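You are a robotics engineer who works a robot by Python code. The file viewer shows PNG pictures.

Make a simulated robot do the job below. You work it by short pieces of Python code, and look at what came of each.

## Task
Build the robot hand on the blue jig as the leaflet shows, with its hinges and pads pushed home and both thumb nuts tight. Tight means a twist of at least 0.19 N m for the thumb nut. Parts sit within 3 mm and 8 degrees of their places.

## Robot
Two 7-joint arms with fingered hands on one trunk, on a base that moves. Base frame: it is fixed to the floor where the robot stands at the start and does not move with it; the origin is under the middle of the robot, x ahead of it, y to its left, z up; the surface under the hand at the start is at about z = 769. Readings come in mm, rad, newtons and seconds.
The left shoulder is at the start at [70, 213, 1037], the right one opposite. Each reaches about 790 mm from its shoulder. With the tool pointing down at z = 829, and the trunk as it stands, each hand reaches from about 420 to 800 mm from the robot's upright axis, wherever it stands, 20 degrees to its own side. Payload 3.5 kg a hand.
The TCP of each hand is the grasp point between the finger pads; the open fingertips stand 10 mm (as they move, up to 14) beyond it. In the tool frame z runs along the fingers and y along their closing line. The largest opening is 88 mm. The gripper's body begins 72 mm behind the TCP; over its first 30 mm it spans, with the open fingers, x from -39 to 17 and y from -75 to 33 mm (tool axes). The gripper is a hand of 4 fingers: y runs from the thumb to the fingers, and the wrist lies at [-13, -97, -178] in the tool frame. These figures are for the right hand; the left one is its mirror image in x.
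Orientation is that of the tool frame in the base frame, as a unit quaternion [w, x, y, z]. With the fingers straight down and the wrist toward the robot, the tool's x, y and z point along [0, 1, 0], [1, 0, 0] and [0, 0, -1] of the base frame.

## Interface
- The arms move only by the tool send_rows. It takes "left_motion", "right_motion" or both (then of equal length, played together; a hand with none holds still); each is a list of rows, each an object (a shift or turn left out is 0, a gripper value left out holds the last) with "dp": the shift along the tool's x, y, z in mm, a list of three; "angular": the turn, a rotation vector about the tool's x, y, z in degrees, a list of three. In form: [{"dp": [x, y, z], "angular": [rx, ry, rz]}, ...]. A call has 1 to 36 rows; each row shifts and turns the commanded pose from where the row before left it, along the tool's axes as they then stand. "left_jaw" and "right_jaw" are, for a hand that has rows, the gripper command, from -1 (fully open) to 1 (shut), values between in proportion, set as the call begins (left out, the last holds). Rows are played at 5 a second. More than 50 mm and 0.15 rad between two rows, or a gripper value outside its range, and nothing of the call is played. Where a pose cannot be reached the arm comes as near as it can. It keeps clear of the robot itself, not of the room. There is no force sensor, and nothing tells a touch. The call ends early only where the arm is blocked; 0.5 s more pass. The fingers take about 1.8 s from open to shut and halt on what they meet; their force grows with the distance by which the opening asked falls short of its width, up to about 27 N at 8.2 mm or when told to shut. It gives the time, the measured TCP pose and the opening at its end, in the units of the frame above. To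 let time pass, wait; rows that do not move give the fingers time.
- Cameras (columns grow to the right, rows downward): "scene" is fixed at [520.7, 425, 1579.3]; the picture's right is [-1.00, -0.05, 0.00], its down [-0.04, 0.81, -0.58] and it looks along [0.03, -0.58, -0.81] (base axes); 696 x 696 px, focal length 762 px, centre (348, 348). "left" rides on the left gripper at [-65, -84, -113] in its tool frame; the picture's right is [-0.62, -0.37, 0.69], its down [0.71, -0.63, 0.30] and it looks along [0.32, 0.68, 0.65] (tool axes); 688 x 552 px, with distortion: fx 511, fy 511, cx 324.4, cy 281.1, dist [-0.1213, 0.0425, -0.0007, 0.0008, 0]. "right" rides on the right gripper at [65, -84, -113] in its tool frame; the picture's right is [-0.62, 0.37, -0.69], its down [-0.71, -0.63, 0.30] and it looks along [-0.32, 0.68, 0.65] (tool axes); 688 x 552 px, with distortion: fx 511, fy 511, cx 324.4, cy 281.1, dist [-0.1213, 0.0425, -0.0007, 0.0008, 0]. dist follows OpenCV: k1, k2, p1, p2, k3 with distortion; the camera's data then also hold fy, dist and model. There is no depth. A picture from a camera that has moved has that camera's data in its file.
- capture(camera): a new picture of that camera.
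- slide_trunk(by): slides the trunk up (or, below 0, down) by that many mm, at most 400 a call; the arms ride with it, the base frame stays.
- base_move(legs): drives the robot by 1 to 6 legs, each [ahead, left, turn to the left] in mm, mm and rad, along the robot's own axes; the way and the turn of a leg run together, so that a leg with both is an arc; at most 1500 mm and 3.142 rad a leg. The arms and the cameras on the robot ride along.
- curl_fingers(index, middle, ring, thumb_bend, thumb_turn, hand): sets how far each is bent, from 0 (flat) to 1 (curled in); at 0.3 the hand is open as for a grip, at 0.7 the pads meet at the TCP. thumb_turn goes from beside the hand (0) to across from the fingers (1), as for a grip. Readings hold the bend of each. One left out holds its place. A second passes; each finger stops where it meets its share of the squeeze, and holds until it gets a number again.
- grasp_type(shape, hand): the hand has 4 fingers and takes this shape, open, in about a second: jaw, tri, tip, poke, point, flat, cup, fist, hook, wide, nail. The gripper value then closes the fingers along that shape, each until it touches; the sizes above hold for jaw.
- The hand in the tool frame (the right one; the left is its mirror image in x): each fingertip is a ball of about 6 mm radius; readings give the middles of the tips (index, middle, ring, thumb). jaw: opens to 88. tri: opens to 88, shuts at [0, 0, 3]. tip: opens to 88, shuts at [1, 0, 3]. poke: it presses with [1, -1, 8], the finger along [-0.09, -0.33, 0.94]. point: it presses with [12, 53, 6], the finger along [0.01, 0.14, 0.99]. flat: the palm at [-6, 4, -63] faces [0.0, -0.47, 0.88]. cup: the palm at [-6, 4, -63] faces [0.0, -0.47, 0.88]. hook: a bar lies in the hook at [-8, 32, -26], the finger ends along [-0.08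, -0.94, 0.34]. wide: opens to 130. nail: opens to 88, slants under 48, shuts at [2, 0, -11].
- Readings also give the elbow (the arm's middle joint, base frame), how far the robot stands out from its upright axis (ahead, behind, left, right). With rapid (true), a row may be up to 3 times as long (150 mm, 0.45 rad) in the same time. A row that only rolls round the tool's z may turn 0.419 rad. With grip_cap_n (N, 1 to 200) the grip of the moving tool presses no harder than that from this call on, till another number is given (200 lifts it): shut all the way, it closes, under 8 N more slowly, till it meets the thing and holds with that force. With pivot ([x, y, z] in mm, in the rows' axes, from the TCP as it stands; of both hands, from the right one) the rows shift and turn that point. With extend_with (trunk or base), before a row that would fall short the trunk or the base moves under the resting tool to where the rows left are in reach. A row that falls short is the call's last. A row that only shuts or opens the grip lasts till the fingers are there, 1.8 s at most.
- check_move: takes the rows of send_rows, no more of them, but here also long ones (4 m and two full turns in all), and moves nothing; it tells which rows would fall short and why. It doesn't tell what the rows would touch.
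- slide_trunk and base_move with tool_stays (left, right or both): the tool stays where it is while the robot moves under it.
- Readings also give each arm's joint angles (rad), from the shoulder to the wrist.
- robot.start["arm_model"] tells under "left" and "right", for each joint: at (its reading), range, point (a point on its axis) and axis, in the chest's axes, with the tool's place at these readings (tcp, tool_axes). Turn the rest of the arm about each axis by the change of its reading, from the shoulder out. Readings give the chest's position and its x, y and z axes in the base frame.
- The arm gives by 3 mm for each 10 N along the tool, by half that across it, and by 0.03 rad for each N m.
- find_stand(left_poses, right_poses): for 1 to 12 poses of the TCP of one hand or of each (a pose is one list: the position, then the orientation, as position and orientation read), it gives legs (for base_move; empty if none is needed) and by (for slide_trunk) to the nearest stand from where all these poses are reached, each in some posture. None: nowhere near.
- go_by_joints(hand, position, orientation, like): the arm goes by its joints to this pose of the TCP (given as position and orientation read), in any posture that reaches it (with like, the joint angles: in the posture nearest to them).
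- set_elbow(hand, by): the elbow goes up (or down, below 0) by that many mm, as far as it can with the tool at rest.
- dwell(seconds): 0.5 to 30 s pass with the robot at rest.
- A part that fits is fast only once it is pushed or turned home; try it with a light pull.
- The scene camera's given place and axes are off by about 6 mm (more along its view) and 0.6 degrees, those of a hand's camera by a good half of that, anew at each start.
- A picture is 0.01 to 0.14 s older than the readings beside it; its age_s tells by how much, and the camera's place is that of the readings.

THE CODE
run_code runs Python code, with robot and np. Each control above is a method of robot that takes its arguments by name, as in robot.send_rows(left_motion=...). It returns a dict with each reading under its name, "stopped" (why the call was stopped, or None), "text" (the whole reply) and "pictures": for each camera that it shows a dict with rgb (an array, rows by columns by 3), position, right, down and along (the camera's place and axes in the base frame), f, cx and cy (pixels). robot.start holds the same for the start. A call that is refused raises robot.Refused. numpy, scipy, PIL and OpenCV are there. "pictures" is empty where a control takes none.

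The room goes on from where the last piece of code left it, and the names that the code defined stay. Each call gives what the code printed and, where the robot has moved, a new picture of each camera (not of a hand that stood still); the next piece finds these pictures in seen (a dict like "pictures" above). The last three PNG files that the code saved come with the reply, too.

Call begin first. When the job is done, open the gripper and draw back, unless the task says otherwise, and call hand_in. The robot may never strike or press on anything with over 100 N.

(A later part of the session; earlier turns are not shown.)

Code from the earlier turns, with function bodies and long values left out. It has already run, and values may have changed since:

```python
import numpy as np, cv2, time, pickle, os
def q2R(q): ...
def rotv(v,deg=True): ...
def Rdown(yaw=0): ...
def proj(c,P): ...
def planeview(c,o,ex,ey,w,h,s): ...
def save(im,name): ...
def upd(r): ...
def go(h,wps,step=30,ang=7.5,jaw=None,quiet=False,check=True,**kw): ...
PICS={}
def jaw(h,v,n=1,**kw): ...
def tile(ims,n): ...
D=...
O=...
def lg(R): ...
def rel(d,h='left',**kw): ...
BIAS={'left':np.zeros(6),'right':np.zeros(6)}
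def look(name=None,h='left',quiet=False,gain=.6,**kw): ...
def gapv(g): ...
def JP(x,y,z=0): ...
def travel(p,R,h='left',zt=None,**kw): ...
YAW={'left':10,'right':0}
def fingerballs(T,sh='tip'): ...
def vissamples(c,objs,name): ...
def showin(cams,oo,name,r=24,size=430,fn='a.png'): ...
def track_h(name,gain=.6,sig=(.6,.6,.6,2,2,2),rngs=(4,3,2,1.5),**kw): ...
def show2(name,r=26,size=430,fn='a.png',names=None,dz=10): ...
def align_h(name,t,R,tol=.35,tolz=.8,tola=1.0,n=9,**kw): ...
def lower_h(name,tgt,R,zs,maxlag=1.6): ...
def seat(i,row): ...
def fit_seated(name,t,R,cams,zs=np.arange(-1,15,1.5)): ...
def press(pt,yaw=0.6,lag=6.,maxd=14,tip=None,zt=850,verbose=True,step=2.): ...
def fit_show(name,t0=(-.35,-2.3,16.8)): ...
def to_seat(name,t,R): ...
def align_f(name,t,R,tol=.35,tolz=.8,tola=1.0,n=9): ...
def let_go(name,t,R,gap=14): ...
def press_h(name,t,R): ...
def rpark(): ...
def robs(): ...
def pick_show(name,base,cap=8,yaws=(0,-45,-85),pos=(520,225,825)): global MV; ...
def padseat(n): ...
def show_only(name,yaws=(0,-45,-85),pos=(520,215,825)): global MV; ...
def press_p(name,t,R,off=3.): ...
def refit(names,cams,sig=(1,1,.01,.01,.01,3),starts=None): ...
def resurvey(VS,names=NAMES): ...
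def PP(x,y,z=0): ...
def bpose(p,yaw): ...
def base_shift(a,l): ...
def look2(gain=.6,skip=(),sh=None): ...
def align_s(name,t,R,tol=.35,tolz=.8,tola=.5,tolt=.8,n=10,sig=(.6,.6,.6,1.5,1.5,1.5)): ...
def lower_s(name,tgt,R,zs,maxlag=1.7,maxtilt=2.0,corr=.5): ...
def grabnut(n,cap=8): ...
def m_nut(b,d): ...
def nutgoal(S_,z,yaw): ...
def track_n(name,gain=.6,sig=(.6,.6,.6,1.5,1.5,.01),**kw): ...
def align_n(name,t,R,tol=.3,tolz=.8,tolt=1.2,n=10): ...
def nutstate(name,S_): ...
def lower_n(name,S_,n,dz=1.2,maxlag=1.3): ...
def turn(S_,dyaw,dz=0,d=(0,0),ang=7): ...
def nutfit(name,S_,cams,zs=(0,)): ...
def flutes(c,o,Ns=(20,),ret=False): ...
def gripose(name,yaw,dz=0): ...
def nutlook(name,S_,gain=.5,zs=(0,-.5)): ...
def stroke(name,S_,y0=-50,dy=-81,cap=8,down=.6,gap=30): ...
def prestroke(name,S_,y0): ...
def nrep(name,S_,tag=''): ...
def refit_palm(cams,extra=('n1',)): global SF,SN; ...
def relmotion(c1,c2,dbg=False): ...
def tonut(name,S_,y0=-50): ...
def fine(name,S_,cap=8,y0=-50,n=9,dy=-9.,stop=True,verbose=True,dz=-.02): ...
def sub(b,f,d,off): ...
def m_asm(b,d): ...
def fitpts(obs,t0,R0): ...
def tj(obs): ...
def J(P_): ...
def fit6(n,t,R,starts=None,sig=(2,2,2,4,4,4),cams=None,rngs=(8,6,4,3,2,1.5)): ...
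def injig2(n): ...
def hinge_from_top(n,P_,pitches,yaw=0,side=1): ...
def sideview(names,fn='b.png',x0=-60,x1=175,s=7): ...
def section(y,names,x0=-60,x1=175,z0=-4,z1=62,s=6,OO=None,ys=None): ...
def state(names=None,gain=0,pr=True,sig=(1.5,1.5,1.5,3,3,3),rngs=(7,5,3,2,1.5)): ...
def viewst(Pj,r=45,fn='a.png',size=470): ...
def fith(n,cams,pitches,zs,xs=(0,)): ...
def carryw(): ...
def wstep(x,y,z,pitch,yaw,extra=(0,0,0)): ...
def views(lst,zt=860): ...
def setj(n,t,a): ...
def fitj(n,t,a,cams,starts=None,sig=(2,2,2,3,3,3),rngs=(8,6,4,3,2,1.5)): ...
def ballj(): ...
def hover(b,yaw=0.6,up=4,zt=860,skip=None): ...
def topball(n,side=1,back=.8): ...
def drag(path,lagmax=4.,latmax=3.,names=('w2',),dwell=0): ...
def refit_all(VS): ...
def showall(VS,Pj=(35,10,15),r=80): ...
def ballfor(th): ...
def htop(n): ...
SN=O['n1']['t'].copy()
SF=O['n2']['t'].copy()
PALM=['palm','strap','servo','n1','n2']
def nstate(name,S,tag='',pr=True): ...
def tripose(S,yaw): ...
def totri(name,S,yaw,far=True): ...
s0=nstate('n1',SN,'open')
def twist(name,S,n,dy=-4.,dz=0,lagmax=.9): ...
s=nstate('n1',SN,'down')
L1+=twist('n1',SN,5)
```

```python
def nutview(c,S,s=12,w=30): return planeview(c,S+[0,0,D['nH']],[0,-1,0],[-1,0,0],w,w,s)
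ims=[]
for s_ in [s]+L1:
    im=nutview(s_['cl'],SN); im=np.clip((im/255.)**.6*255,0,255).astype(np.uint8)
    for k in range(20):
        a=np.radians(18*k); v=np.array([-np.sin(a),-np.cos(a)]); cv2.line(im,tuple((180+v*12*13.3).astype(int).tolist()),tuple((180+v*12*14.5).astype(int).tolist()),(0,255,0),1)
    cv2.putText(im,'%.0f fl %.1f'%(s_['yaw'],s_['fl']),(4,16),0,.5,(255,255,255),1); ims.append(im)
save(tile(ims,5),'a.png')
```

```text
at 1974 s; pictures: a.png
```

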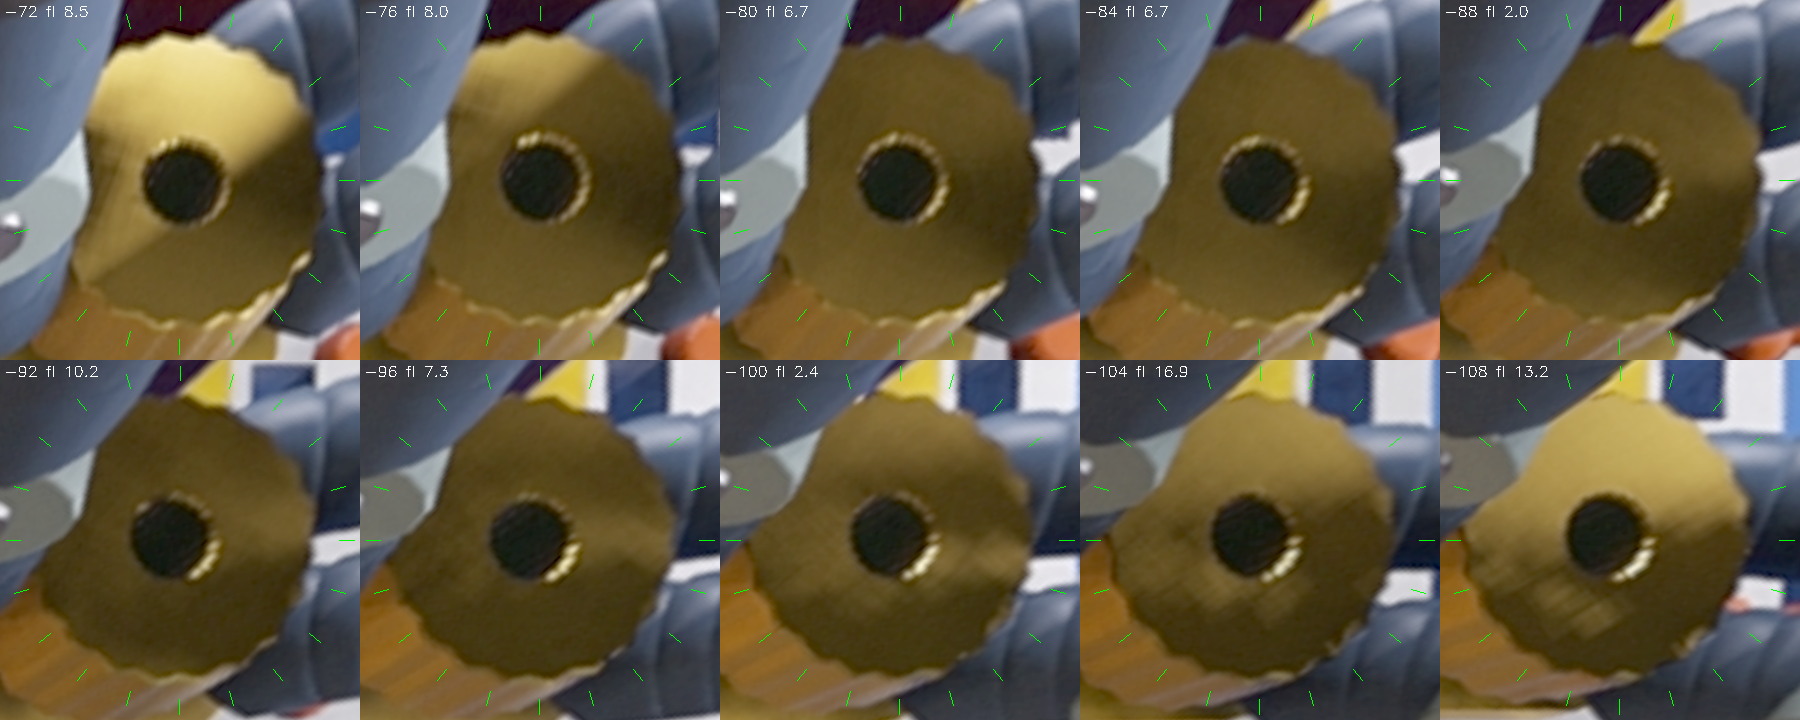

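```python
L1+=twist('n1',SN,4)
def springback(name,S,last):
    a=nstate(name,S,pr=False); jaw('left',gapv(30)); b=nstate(name,S,'open')
    rm=relmotion(a['cl'],b['cl']); Ra=q2R(a['r']['left_orientation']); Rb=q2R(b['r']['left_orientation'])
    print('  spring-back: located',(a['ea']-b['ea']).round(2),'shift',(a['et']-b['et']).round(2),'flow',[np.round(v,2) for v in rm] if isinstance(rm,tuple) else np.round(rm,2),'readings',lg(Ra@Rb.T).round(2),'joints',(np.array(a['r']['left_joint angles'])-b['r']['left_joint angles']).round(3))
    return a,b
a,b=springback('n1',SN,L1[-1])
```

```text
yaw -112.0 lag 0.07 tilt [-0.42 -0.05] arm [-1.1 -1.4 -1. ] | nut dz -0.10 fl 12.4 (0.12) in tool [-0.3  0.7  1.8] | gap 17.2 [[-7.6, 14.8, 2.9], [7.7, 12.5, 2.6], [0.1, -14.6, 2.2]]
        yaw -116.0 lag 0.15 tilt [-0.31 -0.17] arm [-1.2 -1.7 -1. ] | nut dz -0.08 fl 10.5 (0.23) in tool [-0.4  1.1  1.8] | gap 17.3 [[-7.6, 14.8, 2.9], [8.3, 13.2, 3.4], [-0.6, -13.4, 2.3]]
        yaw -120.0 lag 0.19 tilt [-0.22  0.18] arm [-2.  -1.4 -0.4] | nut dz -0.15 fl 8.7 (0.15) in tool [0.6 0.8 1.3] | gap 16.7 [[-6.0, 14.7, 3.4], [7.0, 14.0, 4.1], [-0.6, -13.4, 2.3]]
        yaw -124.0 lag 0.11 tilt [-0.17 -0.21] arm [-1.8 -1.  -0.3] | nut dz -0.20 fl 10.1 (0.20) in tool [0.4 0.4 1.2] | gap 16.3 [[-6.9, 13.6, 3.8], [6.5, 13.3, 4.0], [-0.4, -15.5, 1.5]]
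 open   yaw -124.0 lag -0.08 tilt [-0.18 -0.18] arm [-1.5 -0.6  0.1] | nut dz -0.18 fl 10.6 (0.20) in tool [-0.2  0.4  0.9] | gap 30.5 [[-7.0, 21.0, 2.7], [5.9, 20.9, 3.0], [-0.7, -22.0, 2.8]]
  spring-back: located [ 0.01 -0.04  0.18] shift [-0.33 -0.34 -0.33] flow [array([ 0.56, -0.46, -0.17,  0.01,  0.05, -0.16]), array([0.01, 0.02, 0.05, 0.  , 0.  , 0.  ]), np.int64(50)] readings [ 0.1  -0.05  0.26] joints [0. 0. 0. 0. 0. 0. 0.]
at 1979 s; pictures: scene, left
```

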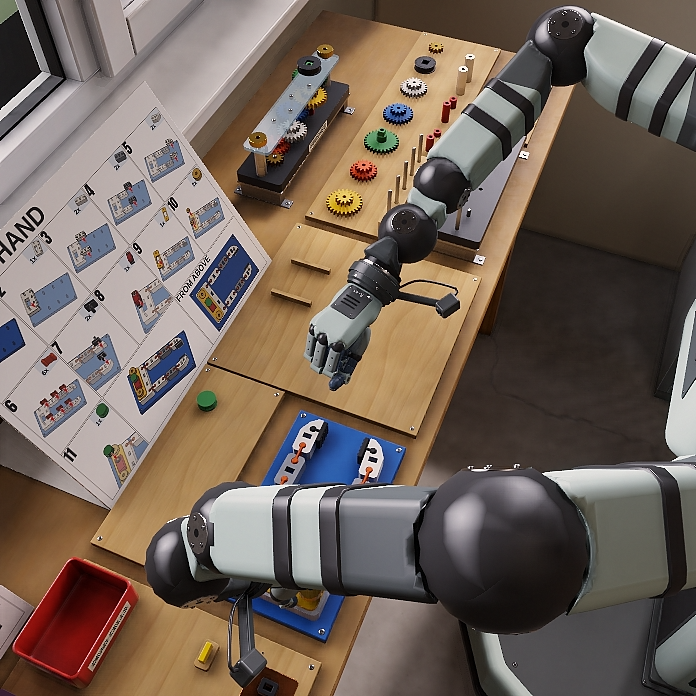

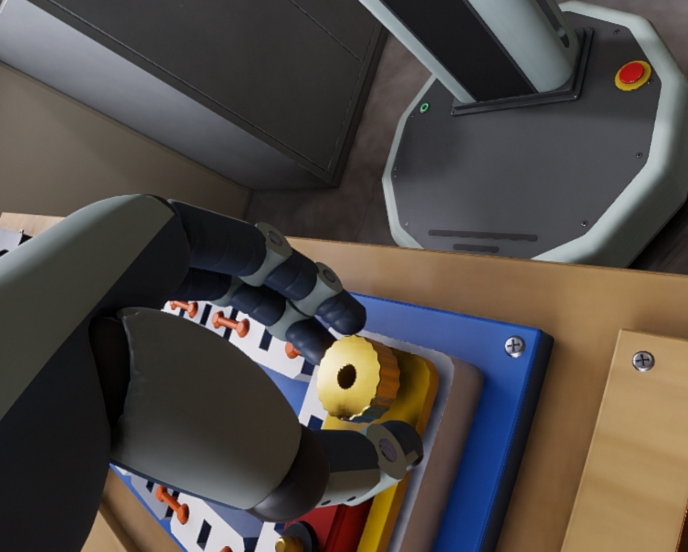

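```python
def back(name,S,y0):
    y=YAW['left']; n=int(np.ceil(abs(y0-y)/8)); b=BIAS['left']; look(quiet=True,gain=1,skip=PALM); b=BIAS['left']
    rel((0,0,1.0),step=2); wps=[]
    for i in range(1,n+1):
        p,R=tripose(S,y+(y0-y)*i/n); wps.append((p-b[:3]+[0,0,.3],rotv(-b[3:])@R))
    go('left',wps,quiet=True,ang=8.4); YAW['left']=y0; look(quiet=True,gain=1,skip=PALM)
    cl,cr=look2(gain=1,skip=PALM); refit_palm([cl,cr],extra=('n1','n2')); 
def regrip(name,y0,caps=(8,14,20,27),g=11.5):
    S=(SN if name=='n1' else SF); back(name,S,y0)
    cl,cr=look2(gain=1,skip=PALM); nutfit(name,S,[cl,cr],(0,)); S[:2]=O[name]['t'][:2]
    totri(name,S,y0,far=False); s=nstate(name,S,'open')
    for i,cap in enumerate(caps):
        jaw('left',gapv(g),grip_cap_n=cap)
        if i==0: rel((0,0,-1.3),step=1)
        s=nstate(name,S,'%dN'%cap)
        if s['dz']>.6: raise RuntimeError('lifts')
    return s
s=regrip('n1',-70); print(injig2('palm'))
```

```text
palm [ 0.17 -0.05  0.32] [-0.   -0.13 -0.89] strap [-27.95   0.16  20.93] servo [-27.43   0.89   1.66] SN [483.39 350.74 771.98] SF [563.4  350.33 771.98]
  at [483.51 351.47 809.79] err [0.33 0.94 0.01] [-0.26  0.14 -0.18] tries 7 n (1845, 0.16)
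 open   yaw -70.0 lag 0.00 tilt [ 0. -0.] arm [-0. -0. -0.] | nut dz -0.02 fl 10.9 (0.19) in tool [-0.5  0.7  3. ] | gap 30.5 [[-7.0, 21.0, 2.7], [5.9, 20.9, 3.0], [-0.7, -22.0, 2.8]]
 8N     yaw -70.0 lag -0.01 tilt [-0.01 -0.06] arm [-0.6  0.4 -0.9] | nut dz 0.06 fl 10.0 (0.24) in tool [0.3 0.4 2.4] | gap 17.5 [[-7.2, 14.4, 3.0], [7.3, 13.9, 2.9], [-1.3, -15.6, 1.6]]
 14N    yaw -70.0 lag -0.02 tilt [-0.   -0.03] arm [-0.7  0.2 -0.5] | nut dz 0.03 fl 11.4 (0.22) in tool [0.5 0.5 2.1] | gap 17.0 [[-8.0, 12.8, 2.8], [8.4, 13.4, 3.6], [-1.9, -13.8, 1.3]]
 20N    yaw -70.0 lag 0.00 tilt [-0.01 -0.06] arm [-0.6  0.2 -0.4] | nut dz 0.02 fl 10.9 (0.22) in tool [0.5 0.5 2.1] | gap 16.6 [[-8.0, 12.8, 2.8], [6.7, 14.2, 3.0], [-1.9, -13.8, 1.3]]
 27N    yaw -70.0 lag 0.04 tilt [-0.   -0.04] arm [-0.5  0.2 -0.5] | nut dz 0.04 fl 11.2 (0.20) in tool [0.4 0.5 2.1] | gap 16.1 [[-8.0, 12.8, 2.8], [6.7, 14.2, 3.0], [-1.9, -13.8, 1.3]]
(array([ 0.17, -0.05,  0.32]), array([-0.  , -0.13, -0.89]))
at 1989 s; pictures: scene, left
```

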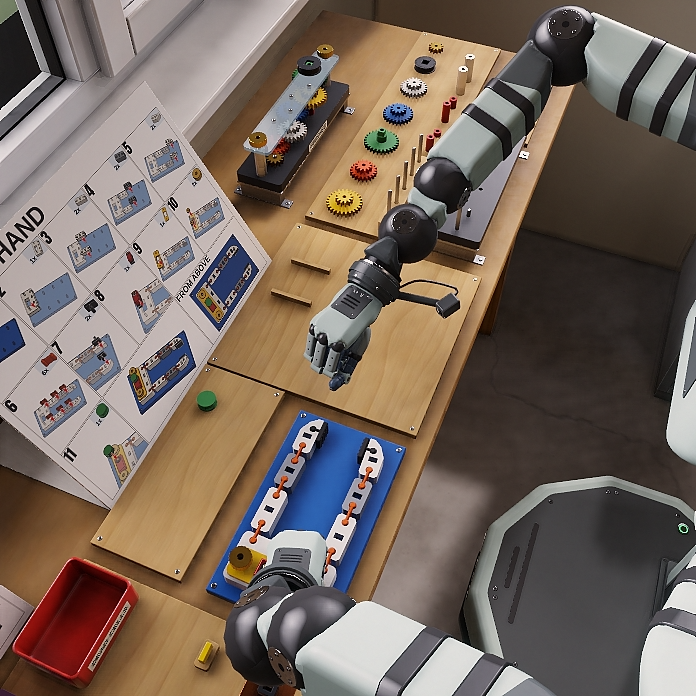

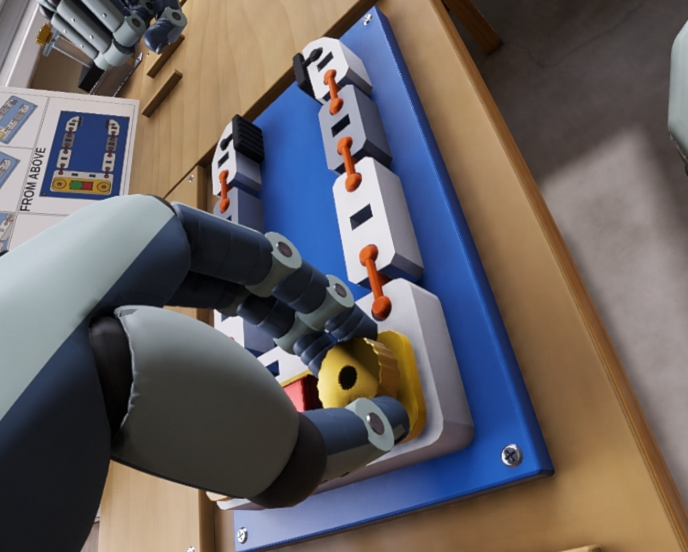

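```python
NUT={'n1':np.r_[O['n1']['t'][:2],JP(0,0,30.6)[2]],'n2':np.r_[O['n2']['t'][:2],JP(0,0,30.53)[2]]}; print(NUT)
def regrip(name,y0,caps=(8,14,20,27),g=8):
    S=NUT[name]; back(name,S,y0)
    cl,cr=look2(gain=1,skip=PALM); nutfit(name,S,[cl,cr],(0,)); S[:2]=O[name]['t'][:2]
    totri(name,S,y0,far=False); s=nstate(name,S,'open')
    for i,cap in enumerate(caps):
        jaw('left',gapv(g),grip_cap_n=cap)
        if i==0: rel((0,0,-1.3),step=1)
        s=nstate(name,S,'%dN'%cap)
        if s['dz']>.6: raise RuntimeError('lifts')
    return s
S=NUT['n1']
jaw('left',gapv(8),grip_cap_n=27); s=nstate('n1',S,'g8')
if s['dz']<.5:
    L2=twist('n1',S,3)
    for k in range(2): upd(robot.dwell(seconds=1.5)); s=nstate('n1',S,'dwell')
```

```text
{'n1': array([483.64, 350.81, 802.58]), 'n2': array([563.43, 351.02, 802.51])}
 g8     yaw -70.0 lag -0.05 tilt [-0.06  0.01] arm [-1.3  0.3 -0.5] | nut dz -0.01 fl 11.3 (0.25) in tool [1.4 0.3 2.2] | gap 14.4 [[-5.9, 13.1, 3.0], [6.7, 14.2, 3.0], [-1.9, -13.8, 1.3]]
        yaw -74.0 lag 0.28 tilt [ 0.18 -0.06] arm [-0.8  0.6 -0.6] | nut dz -0.05 fl 10.2 (0.19) in tool [0.9 0.2 2.3] | gap 13.5 [[-7.8, 12.7, 3.1], [7.0, 13.0, 2.5], [-1.6, -14.0, 2.4]]
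 STOP ['gap']
 dwell  yaw -74.0 lag 0.17 tilt [0.16 0.03] arm [-0.7  0.4 -0.6] | nut dz -0.01 fl 10.4 (0.23) in tool [0.8 0.3 2.3] | gap 14.1 [[-7.8, 12.7, 3.1], [7.0, 13.0, 2.5], [-1.6, -14.0, 2.4]]
 dwell  yaw -74.0 lag 0.18 tilt [0.17 0.04] arm [-0.8  0.4 -0.6] | nut dz 0.02 fl 10.5 (0.22) in tool [0.9 0.3 2.2] | gap 14.1 [[-7.8, 12.7, 3.1], [7.0, 13.0, 2.5], [-1.1, -14.0, 1.8]]
at 1993 s; pictures: scene, left
```

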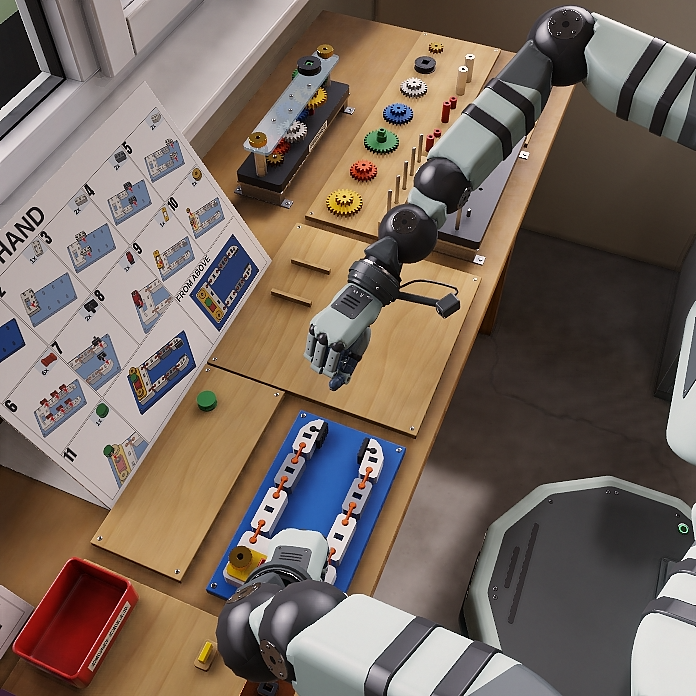

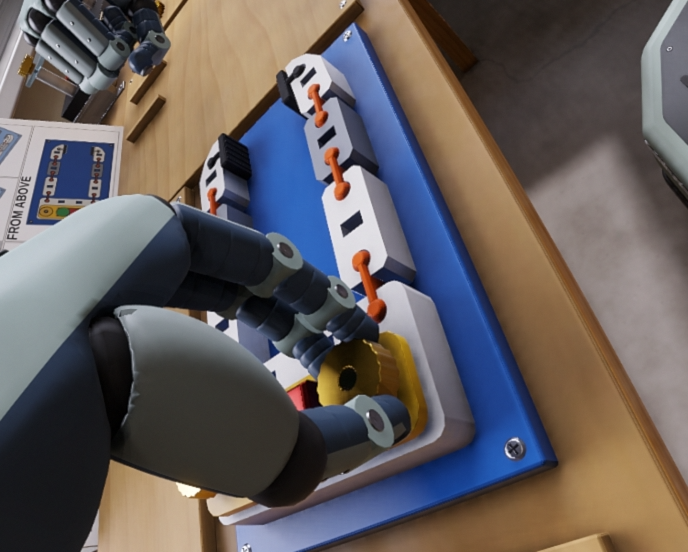

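```python
def twist(name,S,n,dy=-4.,dz=0,lagmax=.9,gapmin=11.5,ang=2.1):
    out=[]
    for i in range(n):
        turn(S,dy,dz,ang=ang); s=nstate(name,S); out.append(s); T=s['T']
        bad=[k for k,v in dict(lift=s['dz']>.6,thumb=abs(T[3][0]-s['q'][0])>5.5,gap=s['gap']<gapmin,side=np.hypot(*s['et'][:2])>2.8,high=abs(s['q'][2]-2.5)>2.5,lag=abs(s['ea'][2])>lagmax).items() if v]
        if bad: print(' STOP',bad); break
    return out
L2+=twist('n1',S,5)
```

```text
yaw -78.0 lag 0.36 tilt [0.07 0.04] arm [-0.9  0.7 -0.2] | nut dz -0.10 fl 10.4 (0.22) in tool [0.9 0.2 1.9] | gap 14.1 [[-7.8, 12.7, 3.1], [8.1, 13.4, 2.2], [-2.5, -14.2, 2.1]]
        yaw -82.0 lag 0.50 tilt [0.12 0.2 ] arm [-1.1  0.5 -0.3] | nut dz -0.04 fl 8.9 (0.26) in tool [1.1 0.4 2. ] | gap 14.2 [[-6.4, 13.1, 3.3], [8.1, 13.4, 2.2], [-2.5, -14.2, 2.1]]
        yaw -86.0 lag 0.64 tilt [0.05 0.25] arm [-0.8  0.4 -0.6] | nut dz -0.01 fl 7.8 (0.15) in tool [0.9 0.7 2.2] | gap 14.1 [[-5.9, 14.5, 3.0], [8.1, 13.4, 2.2], [-2.5, -14.2, 2.1]]
        yaw -90.0 lag 0.55 tilt [0.03 0.21] arm [-0.7  0.4 -0.5] | nut dz 0.05 fl 2.9 (0.11) in tool [0.9 0.6 2.1] | gap 14.2 [[-5.9, 14.5, 3.0], [8.1, 13.4, 2.2], [-2.5, -14.2, 2.1]]
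        yaw -94.0 lag 0.54 tilt [0.07 0.11] arm [-0.6  0.6 -0.6] | nut dz 0.09 fl 16.6 (0.21) in tool [0.9 0.5 2.2] | gap 14.2 [[-6.9, 13.5, 2.5], [8.1, 13.4, 2.2], [-2.5, -14.2, 2.1]]
at 1996 s; pictures: scene, left
```

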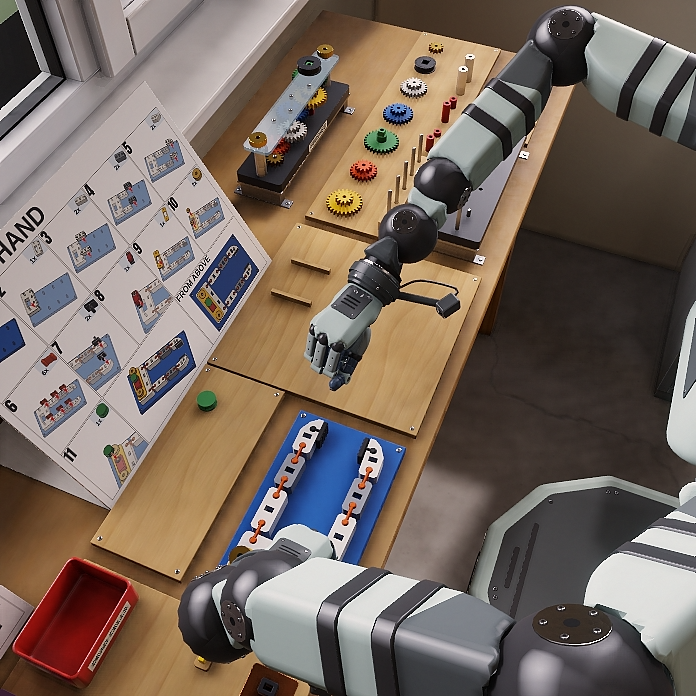

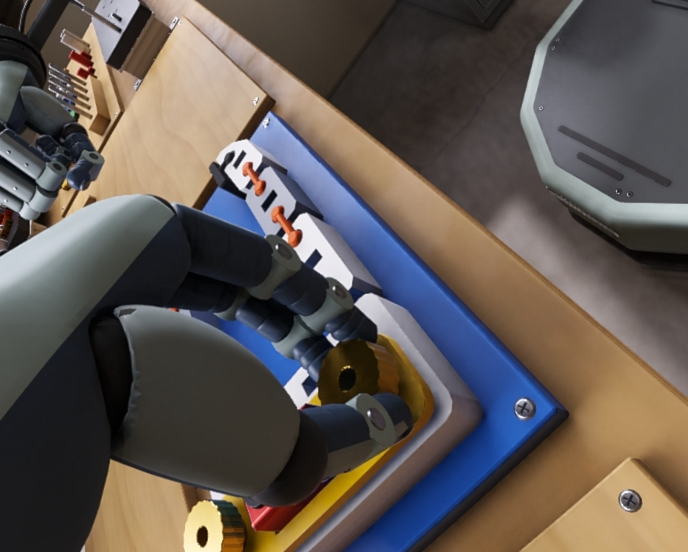

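```python
a,b=springback('n1',S,None)
def nutstrip(LL,name,fn='a.png'):
    ims=[]
    for s_ in LL:
        p,R=s_['true']; Sx=p+R@s_['q']-[0,0,4.3]
        r=np.arange(14.5,9,-1/14); ph=np.radians(np.arange(0,360,.2)); Pw=Sx+np.stack([r[:,None]*np.cos(ph),r[:,None]*np.sin(ph),np.full((len(r),len(ph)),D['nH'])],-1)
        uv=np.nan_to_num(proj(s_['cl'],Pw)).astype(np.float32); im=cv2.remap(np.ascontiguousarray(s_['cl']['rgb']),uv[...,0],uv[...,1],cv2.INTER_CUBIC); im=np.clip((im/255.)**.55*255,0,255).astype(np.uint8)
        for k in range(20): cv2.line(im,(k*90,0),(k*90,10),(0,255,0),1)
        cv2.putText(im,'%.0f fl %.1f'%(s_['yaw'],s_['fl']),(4,70),0,.5,(255,255,255),1); ims.append(im)
    save(np.vstack(ims),fn)
nutstrip([s0]+L1+L2+[b],'n1')
```

```text
open   yaw -94.0 lag 0.10 tilt [ 0.07 -0.11] arm [ 0.7 -0.2 -0.7] | nut dz -0.14 fl 17.2 (0.18) in tool [-0.5  1.2  2.5] | gap 30.4 [[-7.3, 20.6, 2.9], [7.9, 20.5, 3.1], [0.3, -22.0, 3.0]]
  spring-back: located [-0.    0.22  0.44] shift [-1.37  0.72  0.03] flow [array([ 1.89,  1.04,  0.37,  0.02, -0.07, -0.34]), array([0.04, 0.01, 0.14, 0.01, 0.01, 0.  ]), np.int64(15)] readings [0.07 0.34 0.36] joints [0.   0.   0.   0.01 0.   0.01 0.01]
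at 1998 s; pictures: scene, left, a.png
```

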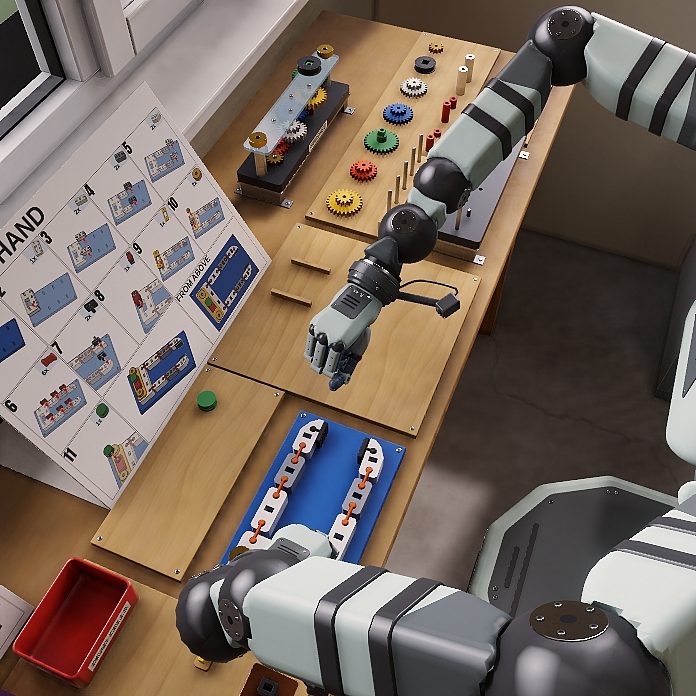

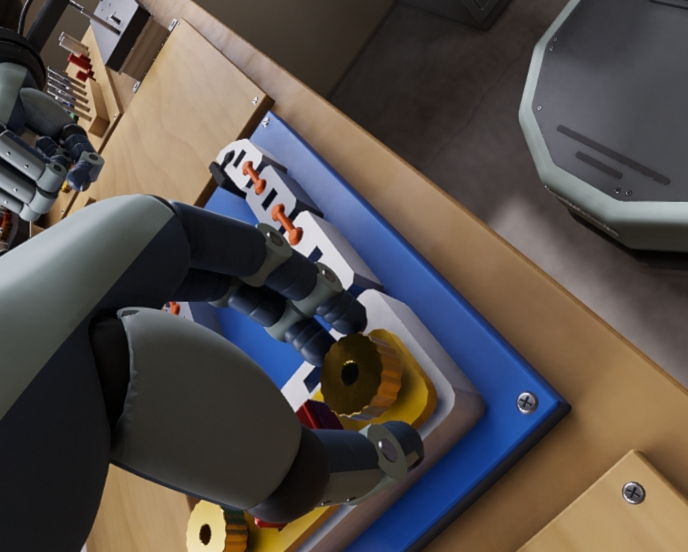

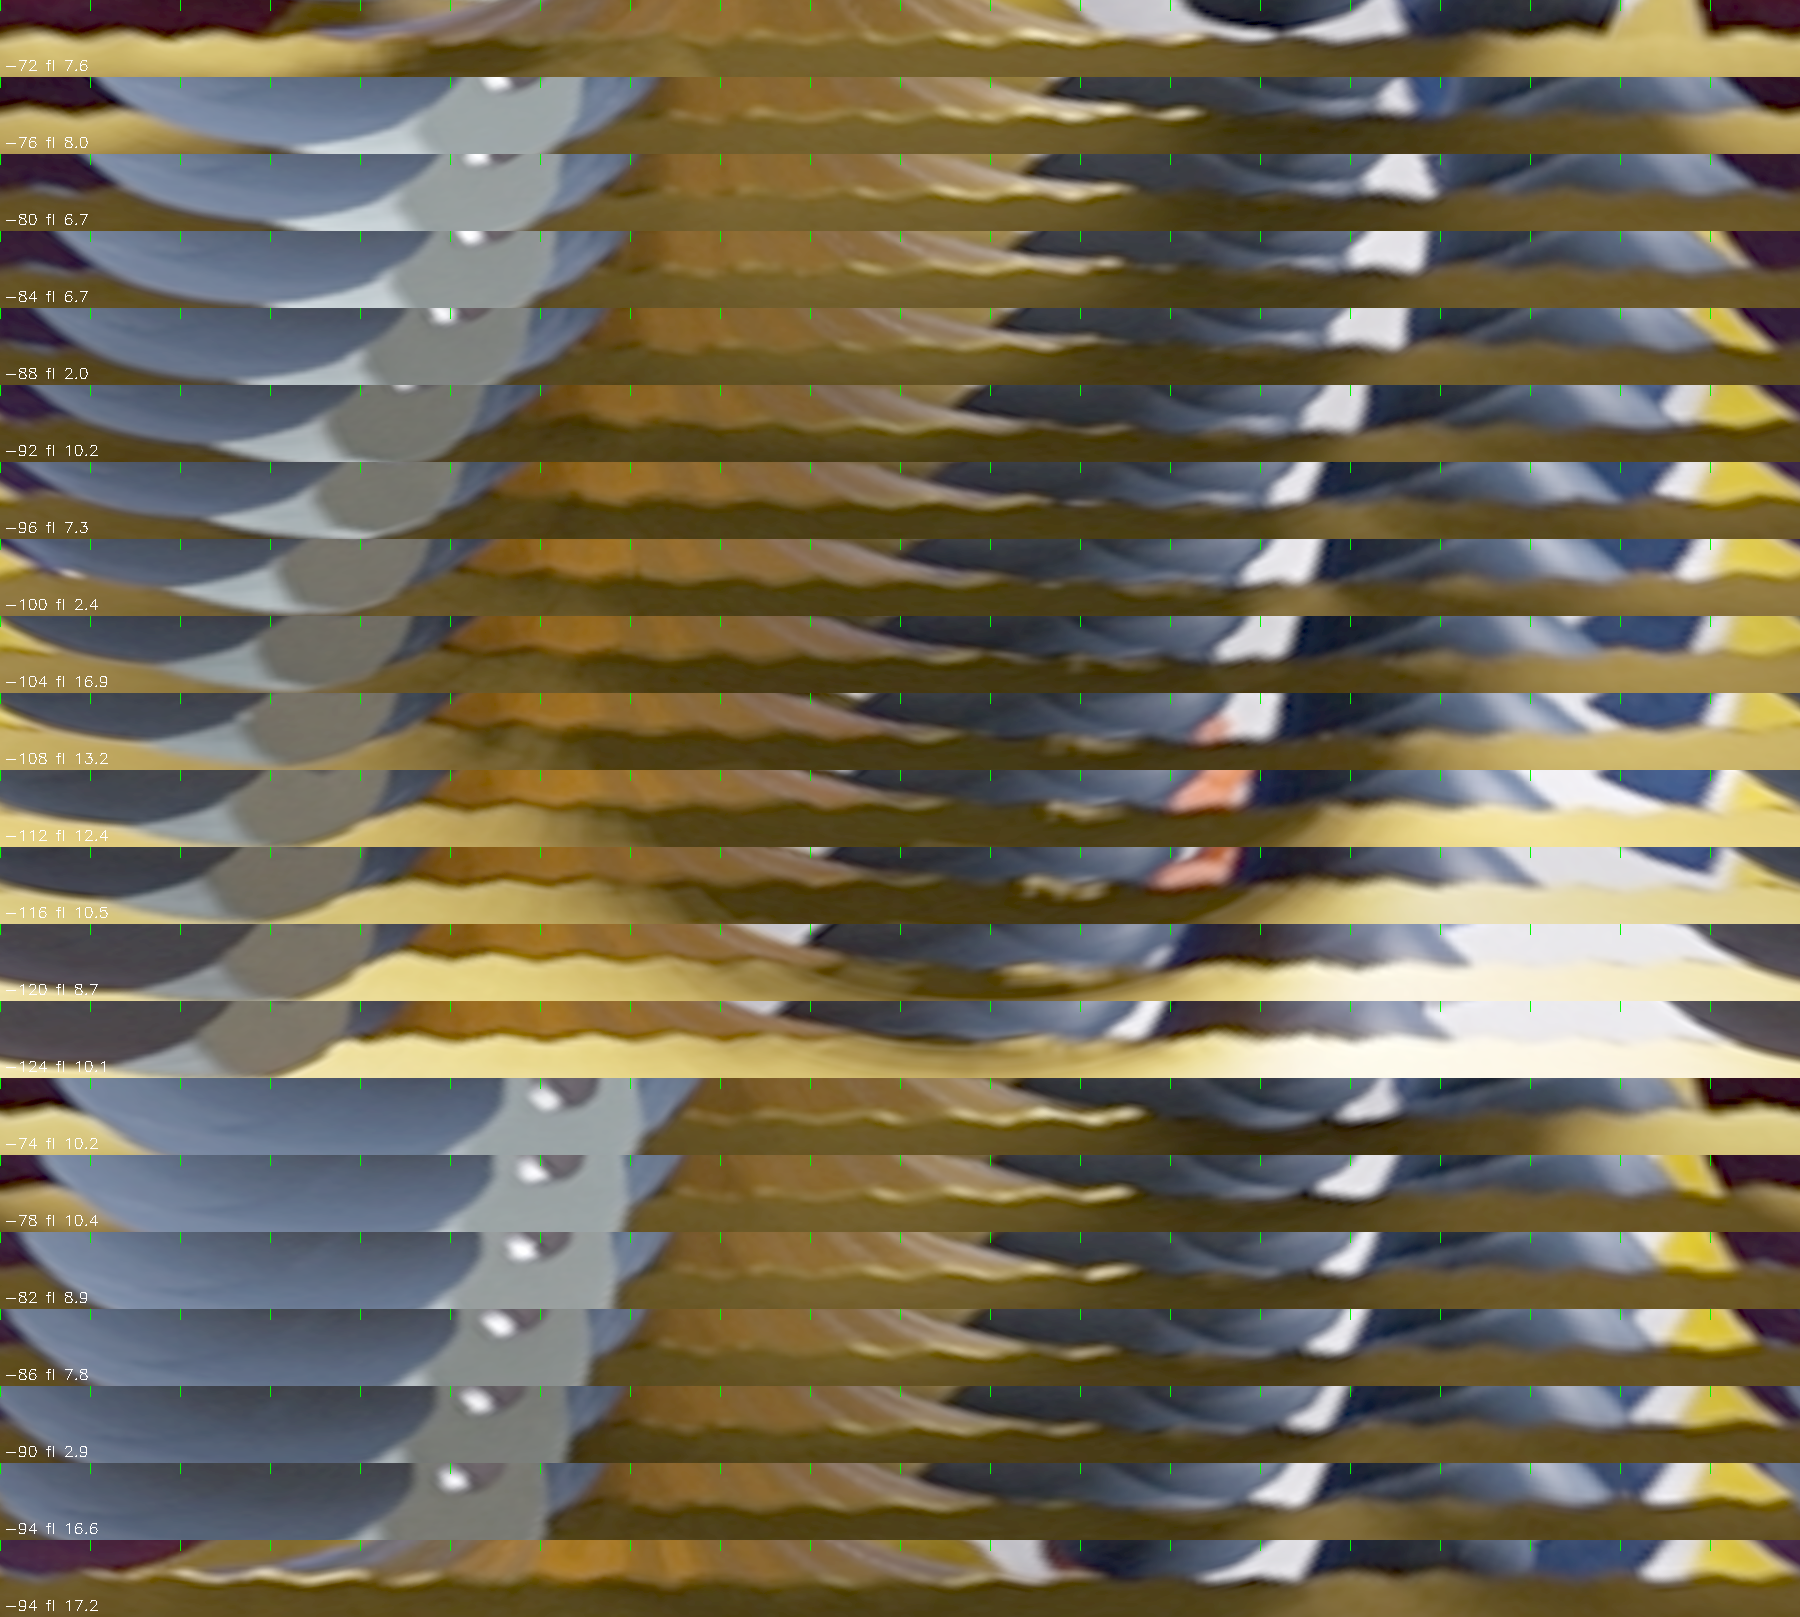

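```python
def tripose(S,yaw): R=Rdown(yaw); return S+[0,0,7.2]-R@np.array([0.8,0.3,0]),R
s=regrip('n1',-70,g=7); L3=twist('n1',S,7)
```

```text
palm [0.22 0.44 0.32] [-0.   -0.13 -1.  ] strap [-27.88   0.65  20.96] servo [-27.34   0.96   1.65] SN [483.93 350.76 771.98] SF [563.94 350.21 771.98]
  at [483.1  350.43 809.5 ] err [ 0.16 -0.42 -0.27] [-0.2   0.3  -0.23] tries 1 n (1834, 0.15)
 open   yaw -70.0 lag -0.00 tilt [ 0. -0.] arm [ 0.  0. -0.] | nut dz -0.07 fl 17.8 (0.20) in tool [ 0.8 -0.1  2.7] | gap 29.9 [[-7.3, 20.6, 2.9], [7.9, 20.5, 3.1], [0.3, -22.0, 3.0]]
 8N     yaw -70.0 lag 0.17 tilt [ 0.3 -0.1] arm [-0.5  0.  -1.3] | nut dz 0.01 fl 1.0 (0.18) in tool [ 0.9 -0.   2.6] | gap 14.9 [[-6.8, 14.5, 2.9], [7.2, 14.5, 2.9], [-0.5, -14.5, 3.4]]
 14N    yaw -70.0 lag 0.18 tilt [ 0.29 -0.06] arm [-0.7 -0.1 -1.1] | nut dz -0.00 fl 0.7 (0.21) in tool [0.9 0.2 2.5] | gap 14.7 [[-6.9, 13.8, 3.5], [7.2, 14.5, 2.9], [-1.1, -14.4, 2.6]]
 20N    yaw -70.0 lag 0.28 tilt [ 0.28 -0.07] arm [-0.2 -0.2 -1.1] | nut dz -0.02 fl 1.9 (0.20) in tool [0.4 0.2 2.4] | gap 13.0 [[-8.5, 13.3, 2.6], [7.1, 15.0, 3.1], [-1.1, -14.4, 2.6]]
 27N    yaw -70.0 lag 0.27 tilt [ 0.28 -0.06] arm [-0.7 -0.2 -1.1] | nut dz -0.02 fl 2.9 (0.19) in tool [0.9 0.3 2.5] | gap 12.7 [[-9.1, 12.7, 2.7], [7.8, 13.0, 3.2], [-1.5, -14.7, 2.7]]
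        yaw -74.0 lag 0.33 tilt [0.11 0.06] arm [-0.  -0.2 -0.7] | nut dz -0.10 fl 0.9 (0.24) in tool [0.3 0.2 2.1] | gap 12.7 [[-9.1, 12.7, 2.7], [7.8, 13.0, 3.2], [-2.4, -13.6, 3.2]]
        yaw -78.0 lag 0.48 tilt [ 0.31 -0.3 ] arm [ 0.  -0.4 -1.1] | nut dz -0.15 fl 0.5 (0.19) in tool [0.4 0.4 2.6] | gap 12.7 [[-9.8, 12.7, 2.0], [7.8, 13.0, 3.2], [-3.1, -14.1, 2.2]]
        yaw -82.0 lag 0.40 tilt [ 0.26 -0.04] arm [-0.8 -0.5 -1.1] | nut dz -0.21 fl 17.8 (0.14) in tool [1.3 0.4 2.7] | gap 12.0 [[-7.9, 12.5, 3.0], [7.6, 13.9, 4.0], [-2.5, -14.1, 3.7]]
        yaw -86.0 lag 0.70 tilt [ 0.22 -0.32] arm [-0.8 -0.6 -1. ] | nut dz -0.15 fl 17.2 (0.23) in tool [1.2 0.5 2.6] | gap 12.7 [[-7.5, 13.2, 2.9], [7.5, 14.8, 3.7], [-2.5, -14.1, 3.7]]
        yaw -90.0 lag 0.38 tilt [0.24 0.02] arm [-0.9 -0.9 -1.1] | nut dz -0.11 fl 17.0 (0.20) in tool [1.3 0.9 2.5] | gap 13.0 [[-7.5, 13.2, 2.9], [7.5, 14.8, 3.7], [-2.7, -12.5, 2.3]]
        yaw -94.0 lag 0.75 tilt [0.08 0.08] arm [-1.2 -0.7 -1.1] | nut dz 0.04 fl 16.3 (0.20) in tool [1.6 0.8 2.4] | gap 13.1 [[-8.7, 13.2, 3.5], [7.5, 14.8, 3.7], [-2.7, -12.5, 2.3]]
        yaw -98.0 lag 0.72 tilt [ 0.15 -0.02] arm [-2.1 -0.7 -0.9] | nut dz -0.09 fl 15.7 (0.24) in tool [2.5 1.  2.4] | gap 12.9 [[-5.3, 14.0, 2.6], [9.4, 14.3, 3.6], [-2.7, -12.5, 2.3]]
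at 2009 s; pictures: scene, left
```

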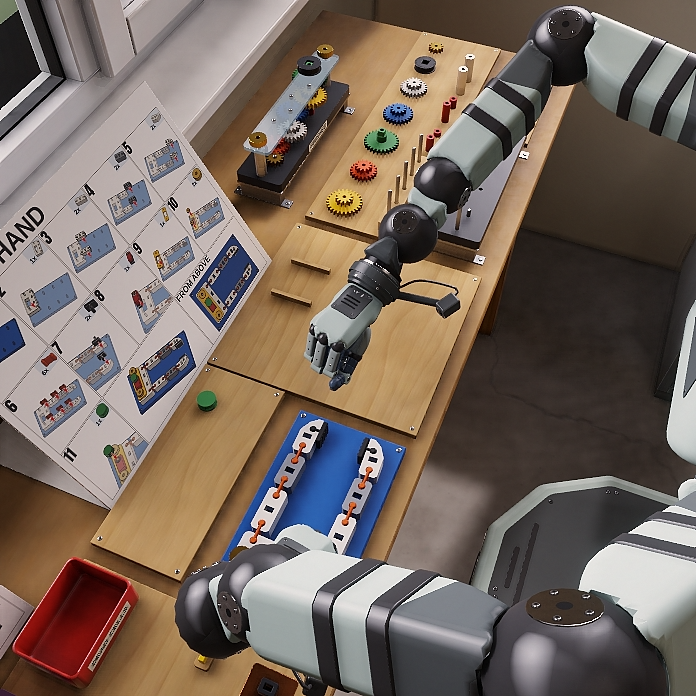

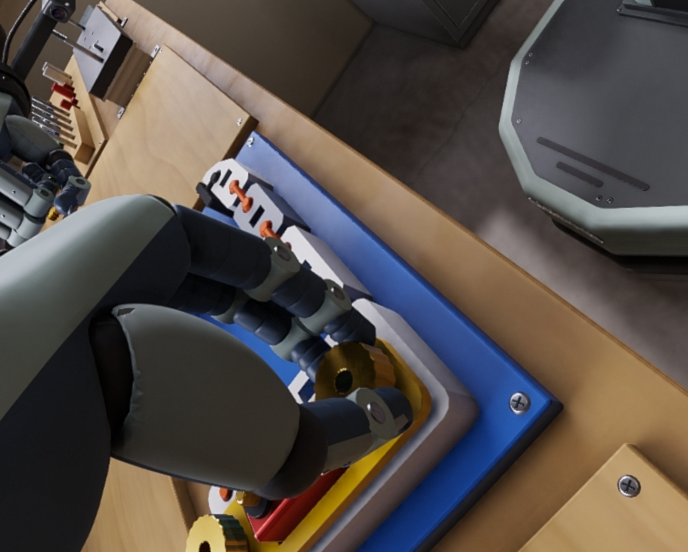

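```python
a,b=springback('n1',S,None)
cl,cr=look2(gain=1,skip=PALM); refit_palm([cl,cr],extra=('n1','n2'))
```

```text
open   yaw -98.0 lag 0.38 tilt [ 0.25 -0.17] arm [-1.  -1.6 -0.3] | nut dz -0.19 fl 16.8 (0.21) in tool [1.4 1.9 1.8] | gap 32.1 [[-8.3, 20.5, 3.3], [6.9, 21.2, 3.5], [0.1, -22.0, 2.4]]
  spring-back: located [-0.1   0.16  0.34] shift [-1.11  0.88 -0.66] flow [array([ 1.61,  0.88, -0.49,  0.1 , -0.08, -0.32]), array([0.02, 0.01, 0.05, 0.  , 0.  , 0.  ]), np.int64(31)] readings [-0.08  0.14  0.22] joints [0. 0. 0. 0. 0. 0. 0.]
palm [0.2  0.12 0.32] [-0.   -0.13 -1.  ] strap [-28.06   0.42  20.9 ] servo [-27.42   0.91   1.7 ] SN [483.61 350.78 771.98] SF [563.62 350.22 771.98]
at 2010 s; pictures: scene, left
```

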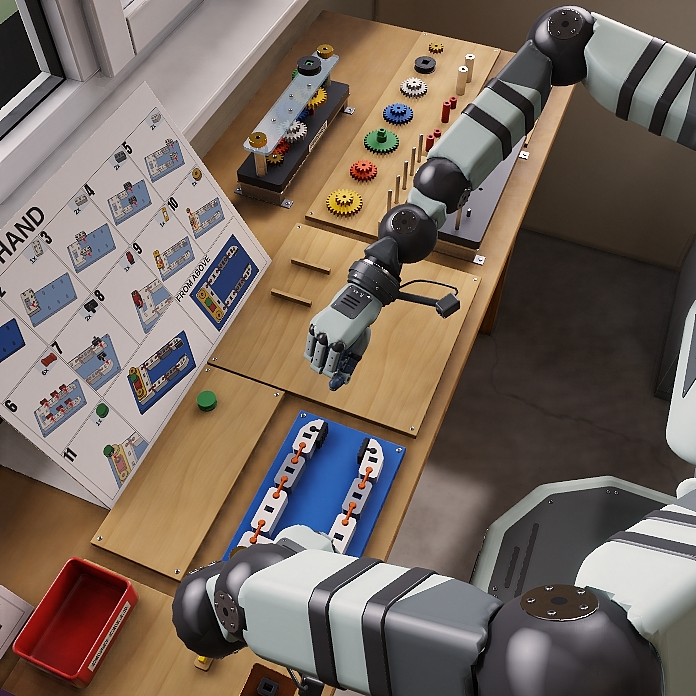

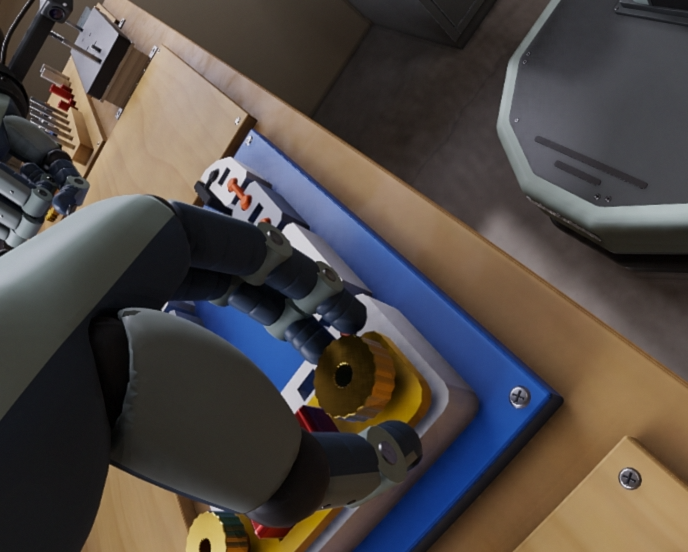

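```python
def tripose(S,yaw): R=Rdown(yaw); return S+[0,0,7.3]-R@np.array([-0.5,0.3,0]),R
_ns=nstate
def nstate(name,S,tag='',pr=True):
    s=_ns(name,S,tag,pr=False); other='n1' if name=='n2' else 'n2'
    nutfit(other,NUT[other],list(PICS['l2']),(0,1.5)); s['oz']=O[other]['t'][2]-NUT[other][2]; T=s['T']
    if pr: print(' %-6s yaw %.0f lag %.2f tilt %s arm %s | dz %.2f other %.2f fl %.1f (%.2f) q %s | gap %.1f'%(tag,YAW['left'],s['ea'][2],s['ea'][:2].round(2),s['et'].round(1),s['dz'],s['oz'],s['fl'],s['fs'],s['q'].round(1),s['gap']),T[[0,1,3]].tolist())
    return s
def stagegrip(name,stages=((15,6),(12,16),(8,21),(4,27))):
    S=NUT[name]; s=nstate(name,S,'open')
    for i,(g,cap) in enumerate(stages):
        jaw('left',gapv(g),grip_cap_n=cap)
        if i==0: rel((0,0,-1.3),step=1)
        s=nstate(name,S,'g%d/%d'%(g,cap))
        if s['dz']>.6 or s['oz']>.8: raise RuntimeError('lifts')
        if abs(s['T'][3][0]-s['q'][0])>4.5: raise RuntimeError('thumb off centre')
    return s
def gonut(name,y0):
    S=NUT[name]; rel((0,0,8),step=4); rel((0,0,22),step=8); p,R=tripose(S,y0); travel(p+[0,0,28],R,zt=840,yaw=y0); look(quiet=True,gain=1)
    cl,cr=look2(gain=1,skip=PALM); refit_palm([cl,cr],extra=('n1','n2'))
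    for n in NUT: nutfit(n,NUT[n],[cl,cr],(0,)); NUT[n][:2]=O[n]['t'][:2]
    print(NUT); totri(name,S,y0,far=True)
gonut('n2',-58); S=NUT['n2']; s=stagegrip('n2',((15,6),(12,16),(8,21))); show2('n2',r=35,dz=5)
```

```text
palm [0.26 0.05 0.32] [-0.   -0.13 -0.9 ] strap [-27.78   0.24  20.98] servo [-27.38   0.56   1.67] SN [483.49 350.66 771.98] SF [563.5  350.24 771.98]
{'n1': array([483.43, 350.74, 802.58]), 'n2': array([563.42, 350.43, 802.51])}
  at [564.33 351.04 824.07] err [0.64 0.09 0.27] [ 0.31  0.07 -0.13] tries 1 n (2849, 0.19)
  at [563.36 350.99 809.4 ] err [-0.33  0.04 -0.41] [ 0.28  0.09 -0.15] tries 7 n (2696, 0.22)
 open   yaw -58 lag 0.00 tilt [ 0. -0.] arm [-0. -0. -0.] | dz 0.07 other -0.06 fl 2.7 (0.21) q [-0.4  0.8  2.5] | gap 32.1 [[-8.3, 20.5, 3.3], [6.9, 21.2, 3.5], [0.1, -22.0, 2.4]]
 g15/6  yaw -58 lag 0.01 tilt [-0.05 -0.06] arm [ 0.1  0.2 -1.1] | dz 0.02 other 0.21 fl 2.8 (0.20) q [-0.1  0.   2.4] | gap 17.5 [[-8.8, 14.5, 2.9], [6.5, 13.7, 3.9], [-1.0, -16.1, 2.0]]
 g12/16 yaw -58 lag -0.03 tilt [-0.05 -0.01] arm [-0.1 -0.1 -0.8] | dz 0.02 other 0.24 fl 2.8 (0.18) q [0.2 0.4 2. ] | gap 16.8 [[-7.2, 12.8, 2.8], [6.6, 13.6, 2.9], [-1.2, -14.3, 1.5]]
 g8/21  yaw -58 lag -0.01 tilt [-0.05 -0.02] arm [ 0.1 -0.  -0.9] | dz -0.02 other 0.25 fl 2.7 (0.19) q [0.  0.2 2.2] | gap 15.3 [[-8.4, 12.9, 2.4], [7.5, 12.3, 2.1], [-1.2, -14.3, 1.5]]
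at 2022 s; pictures: scene, left, a.png
```

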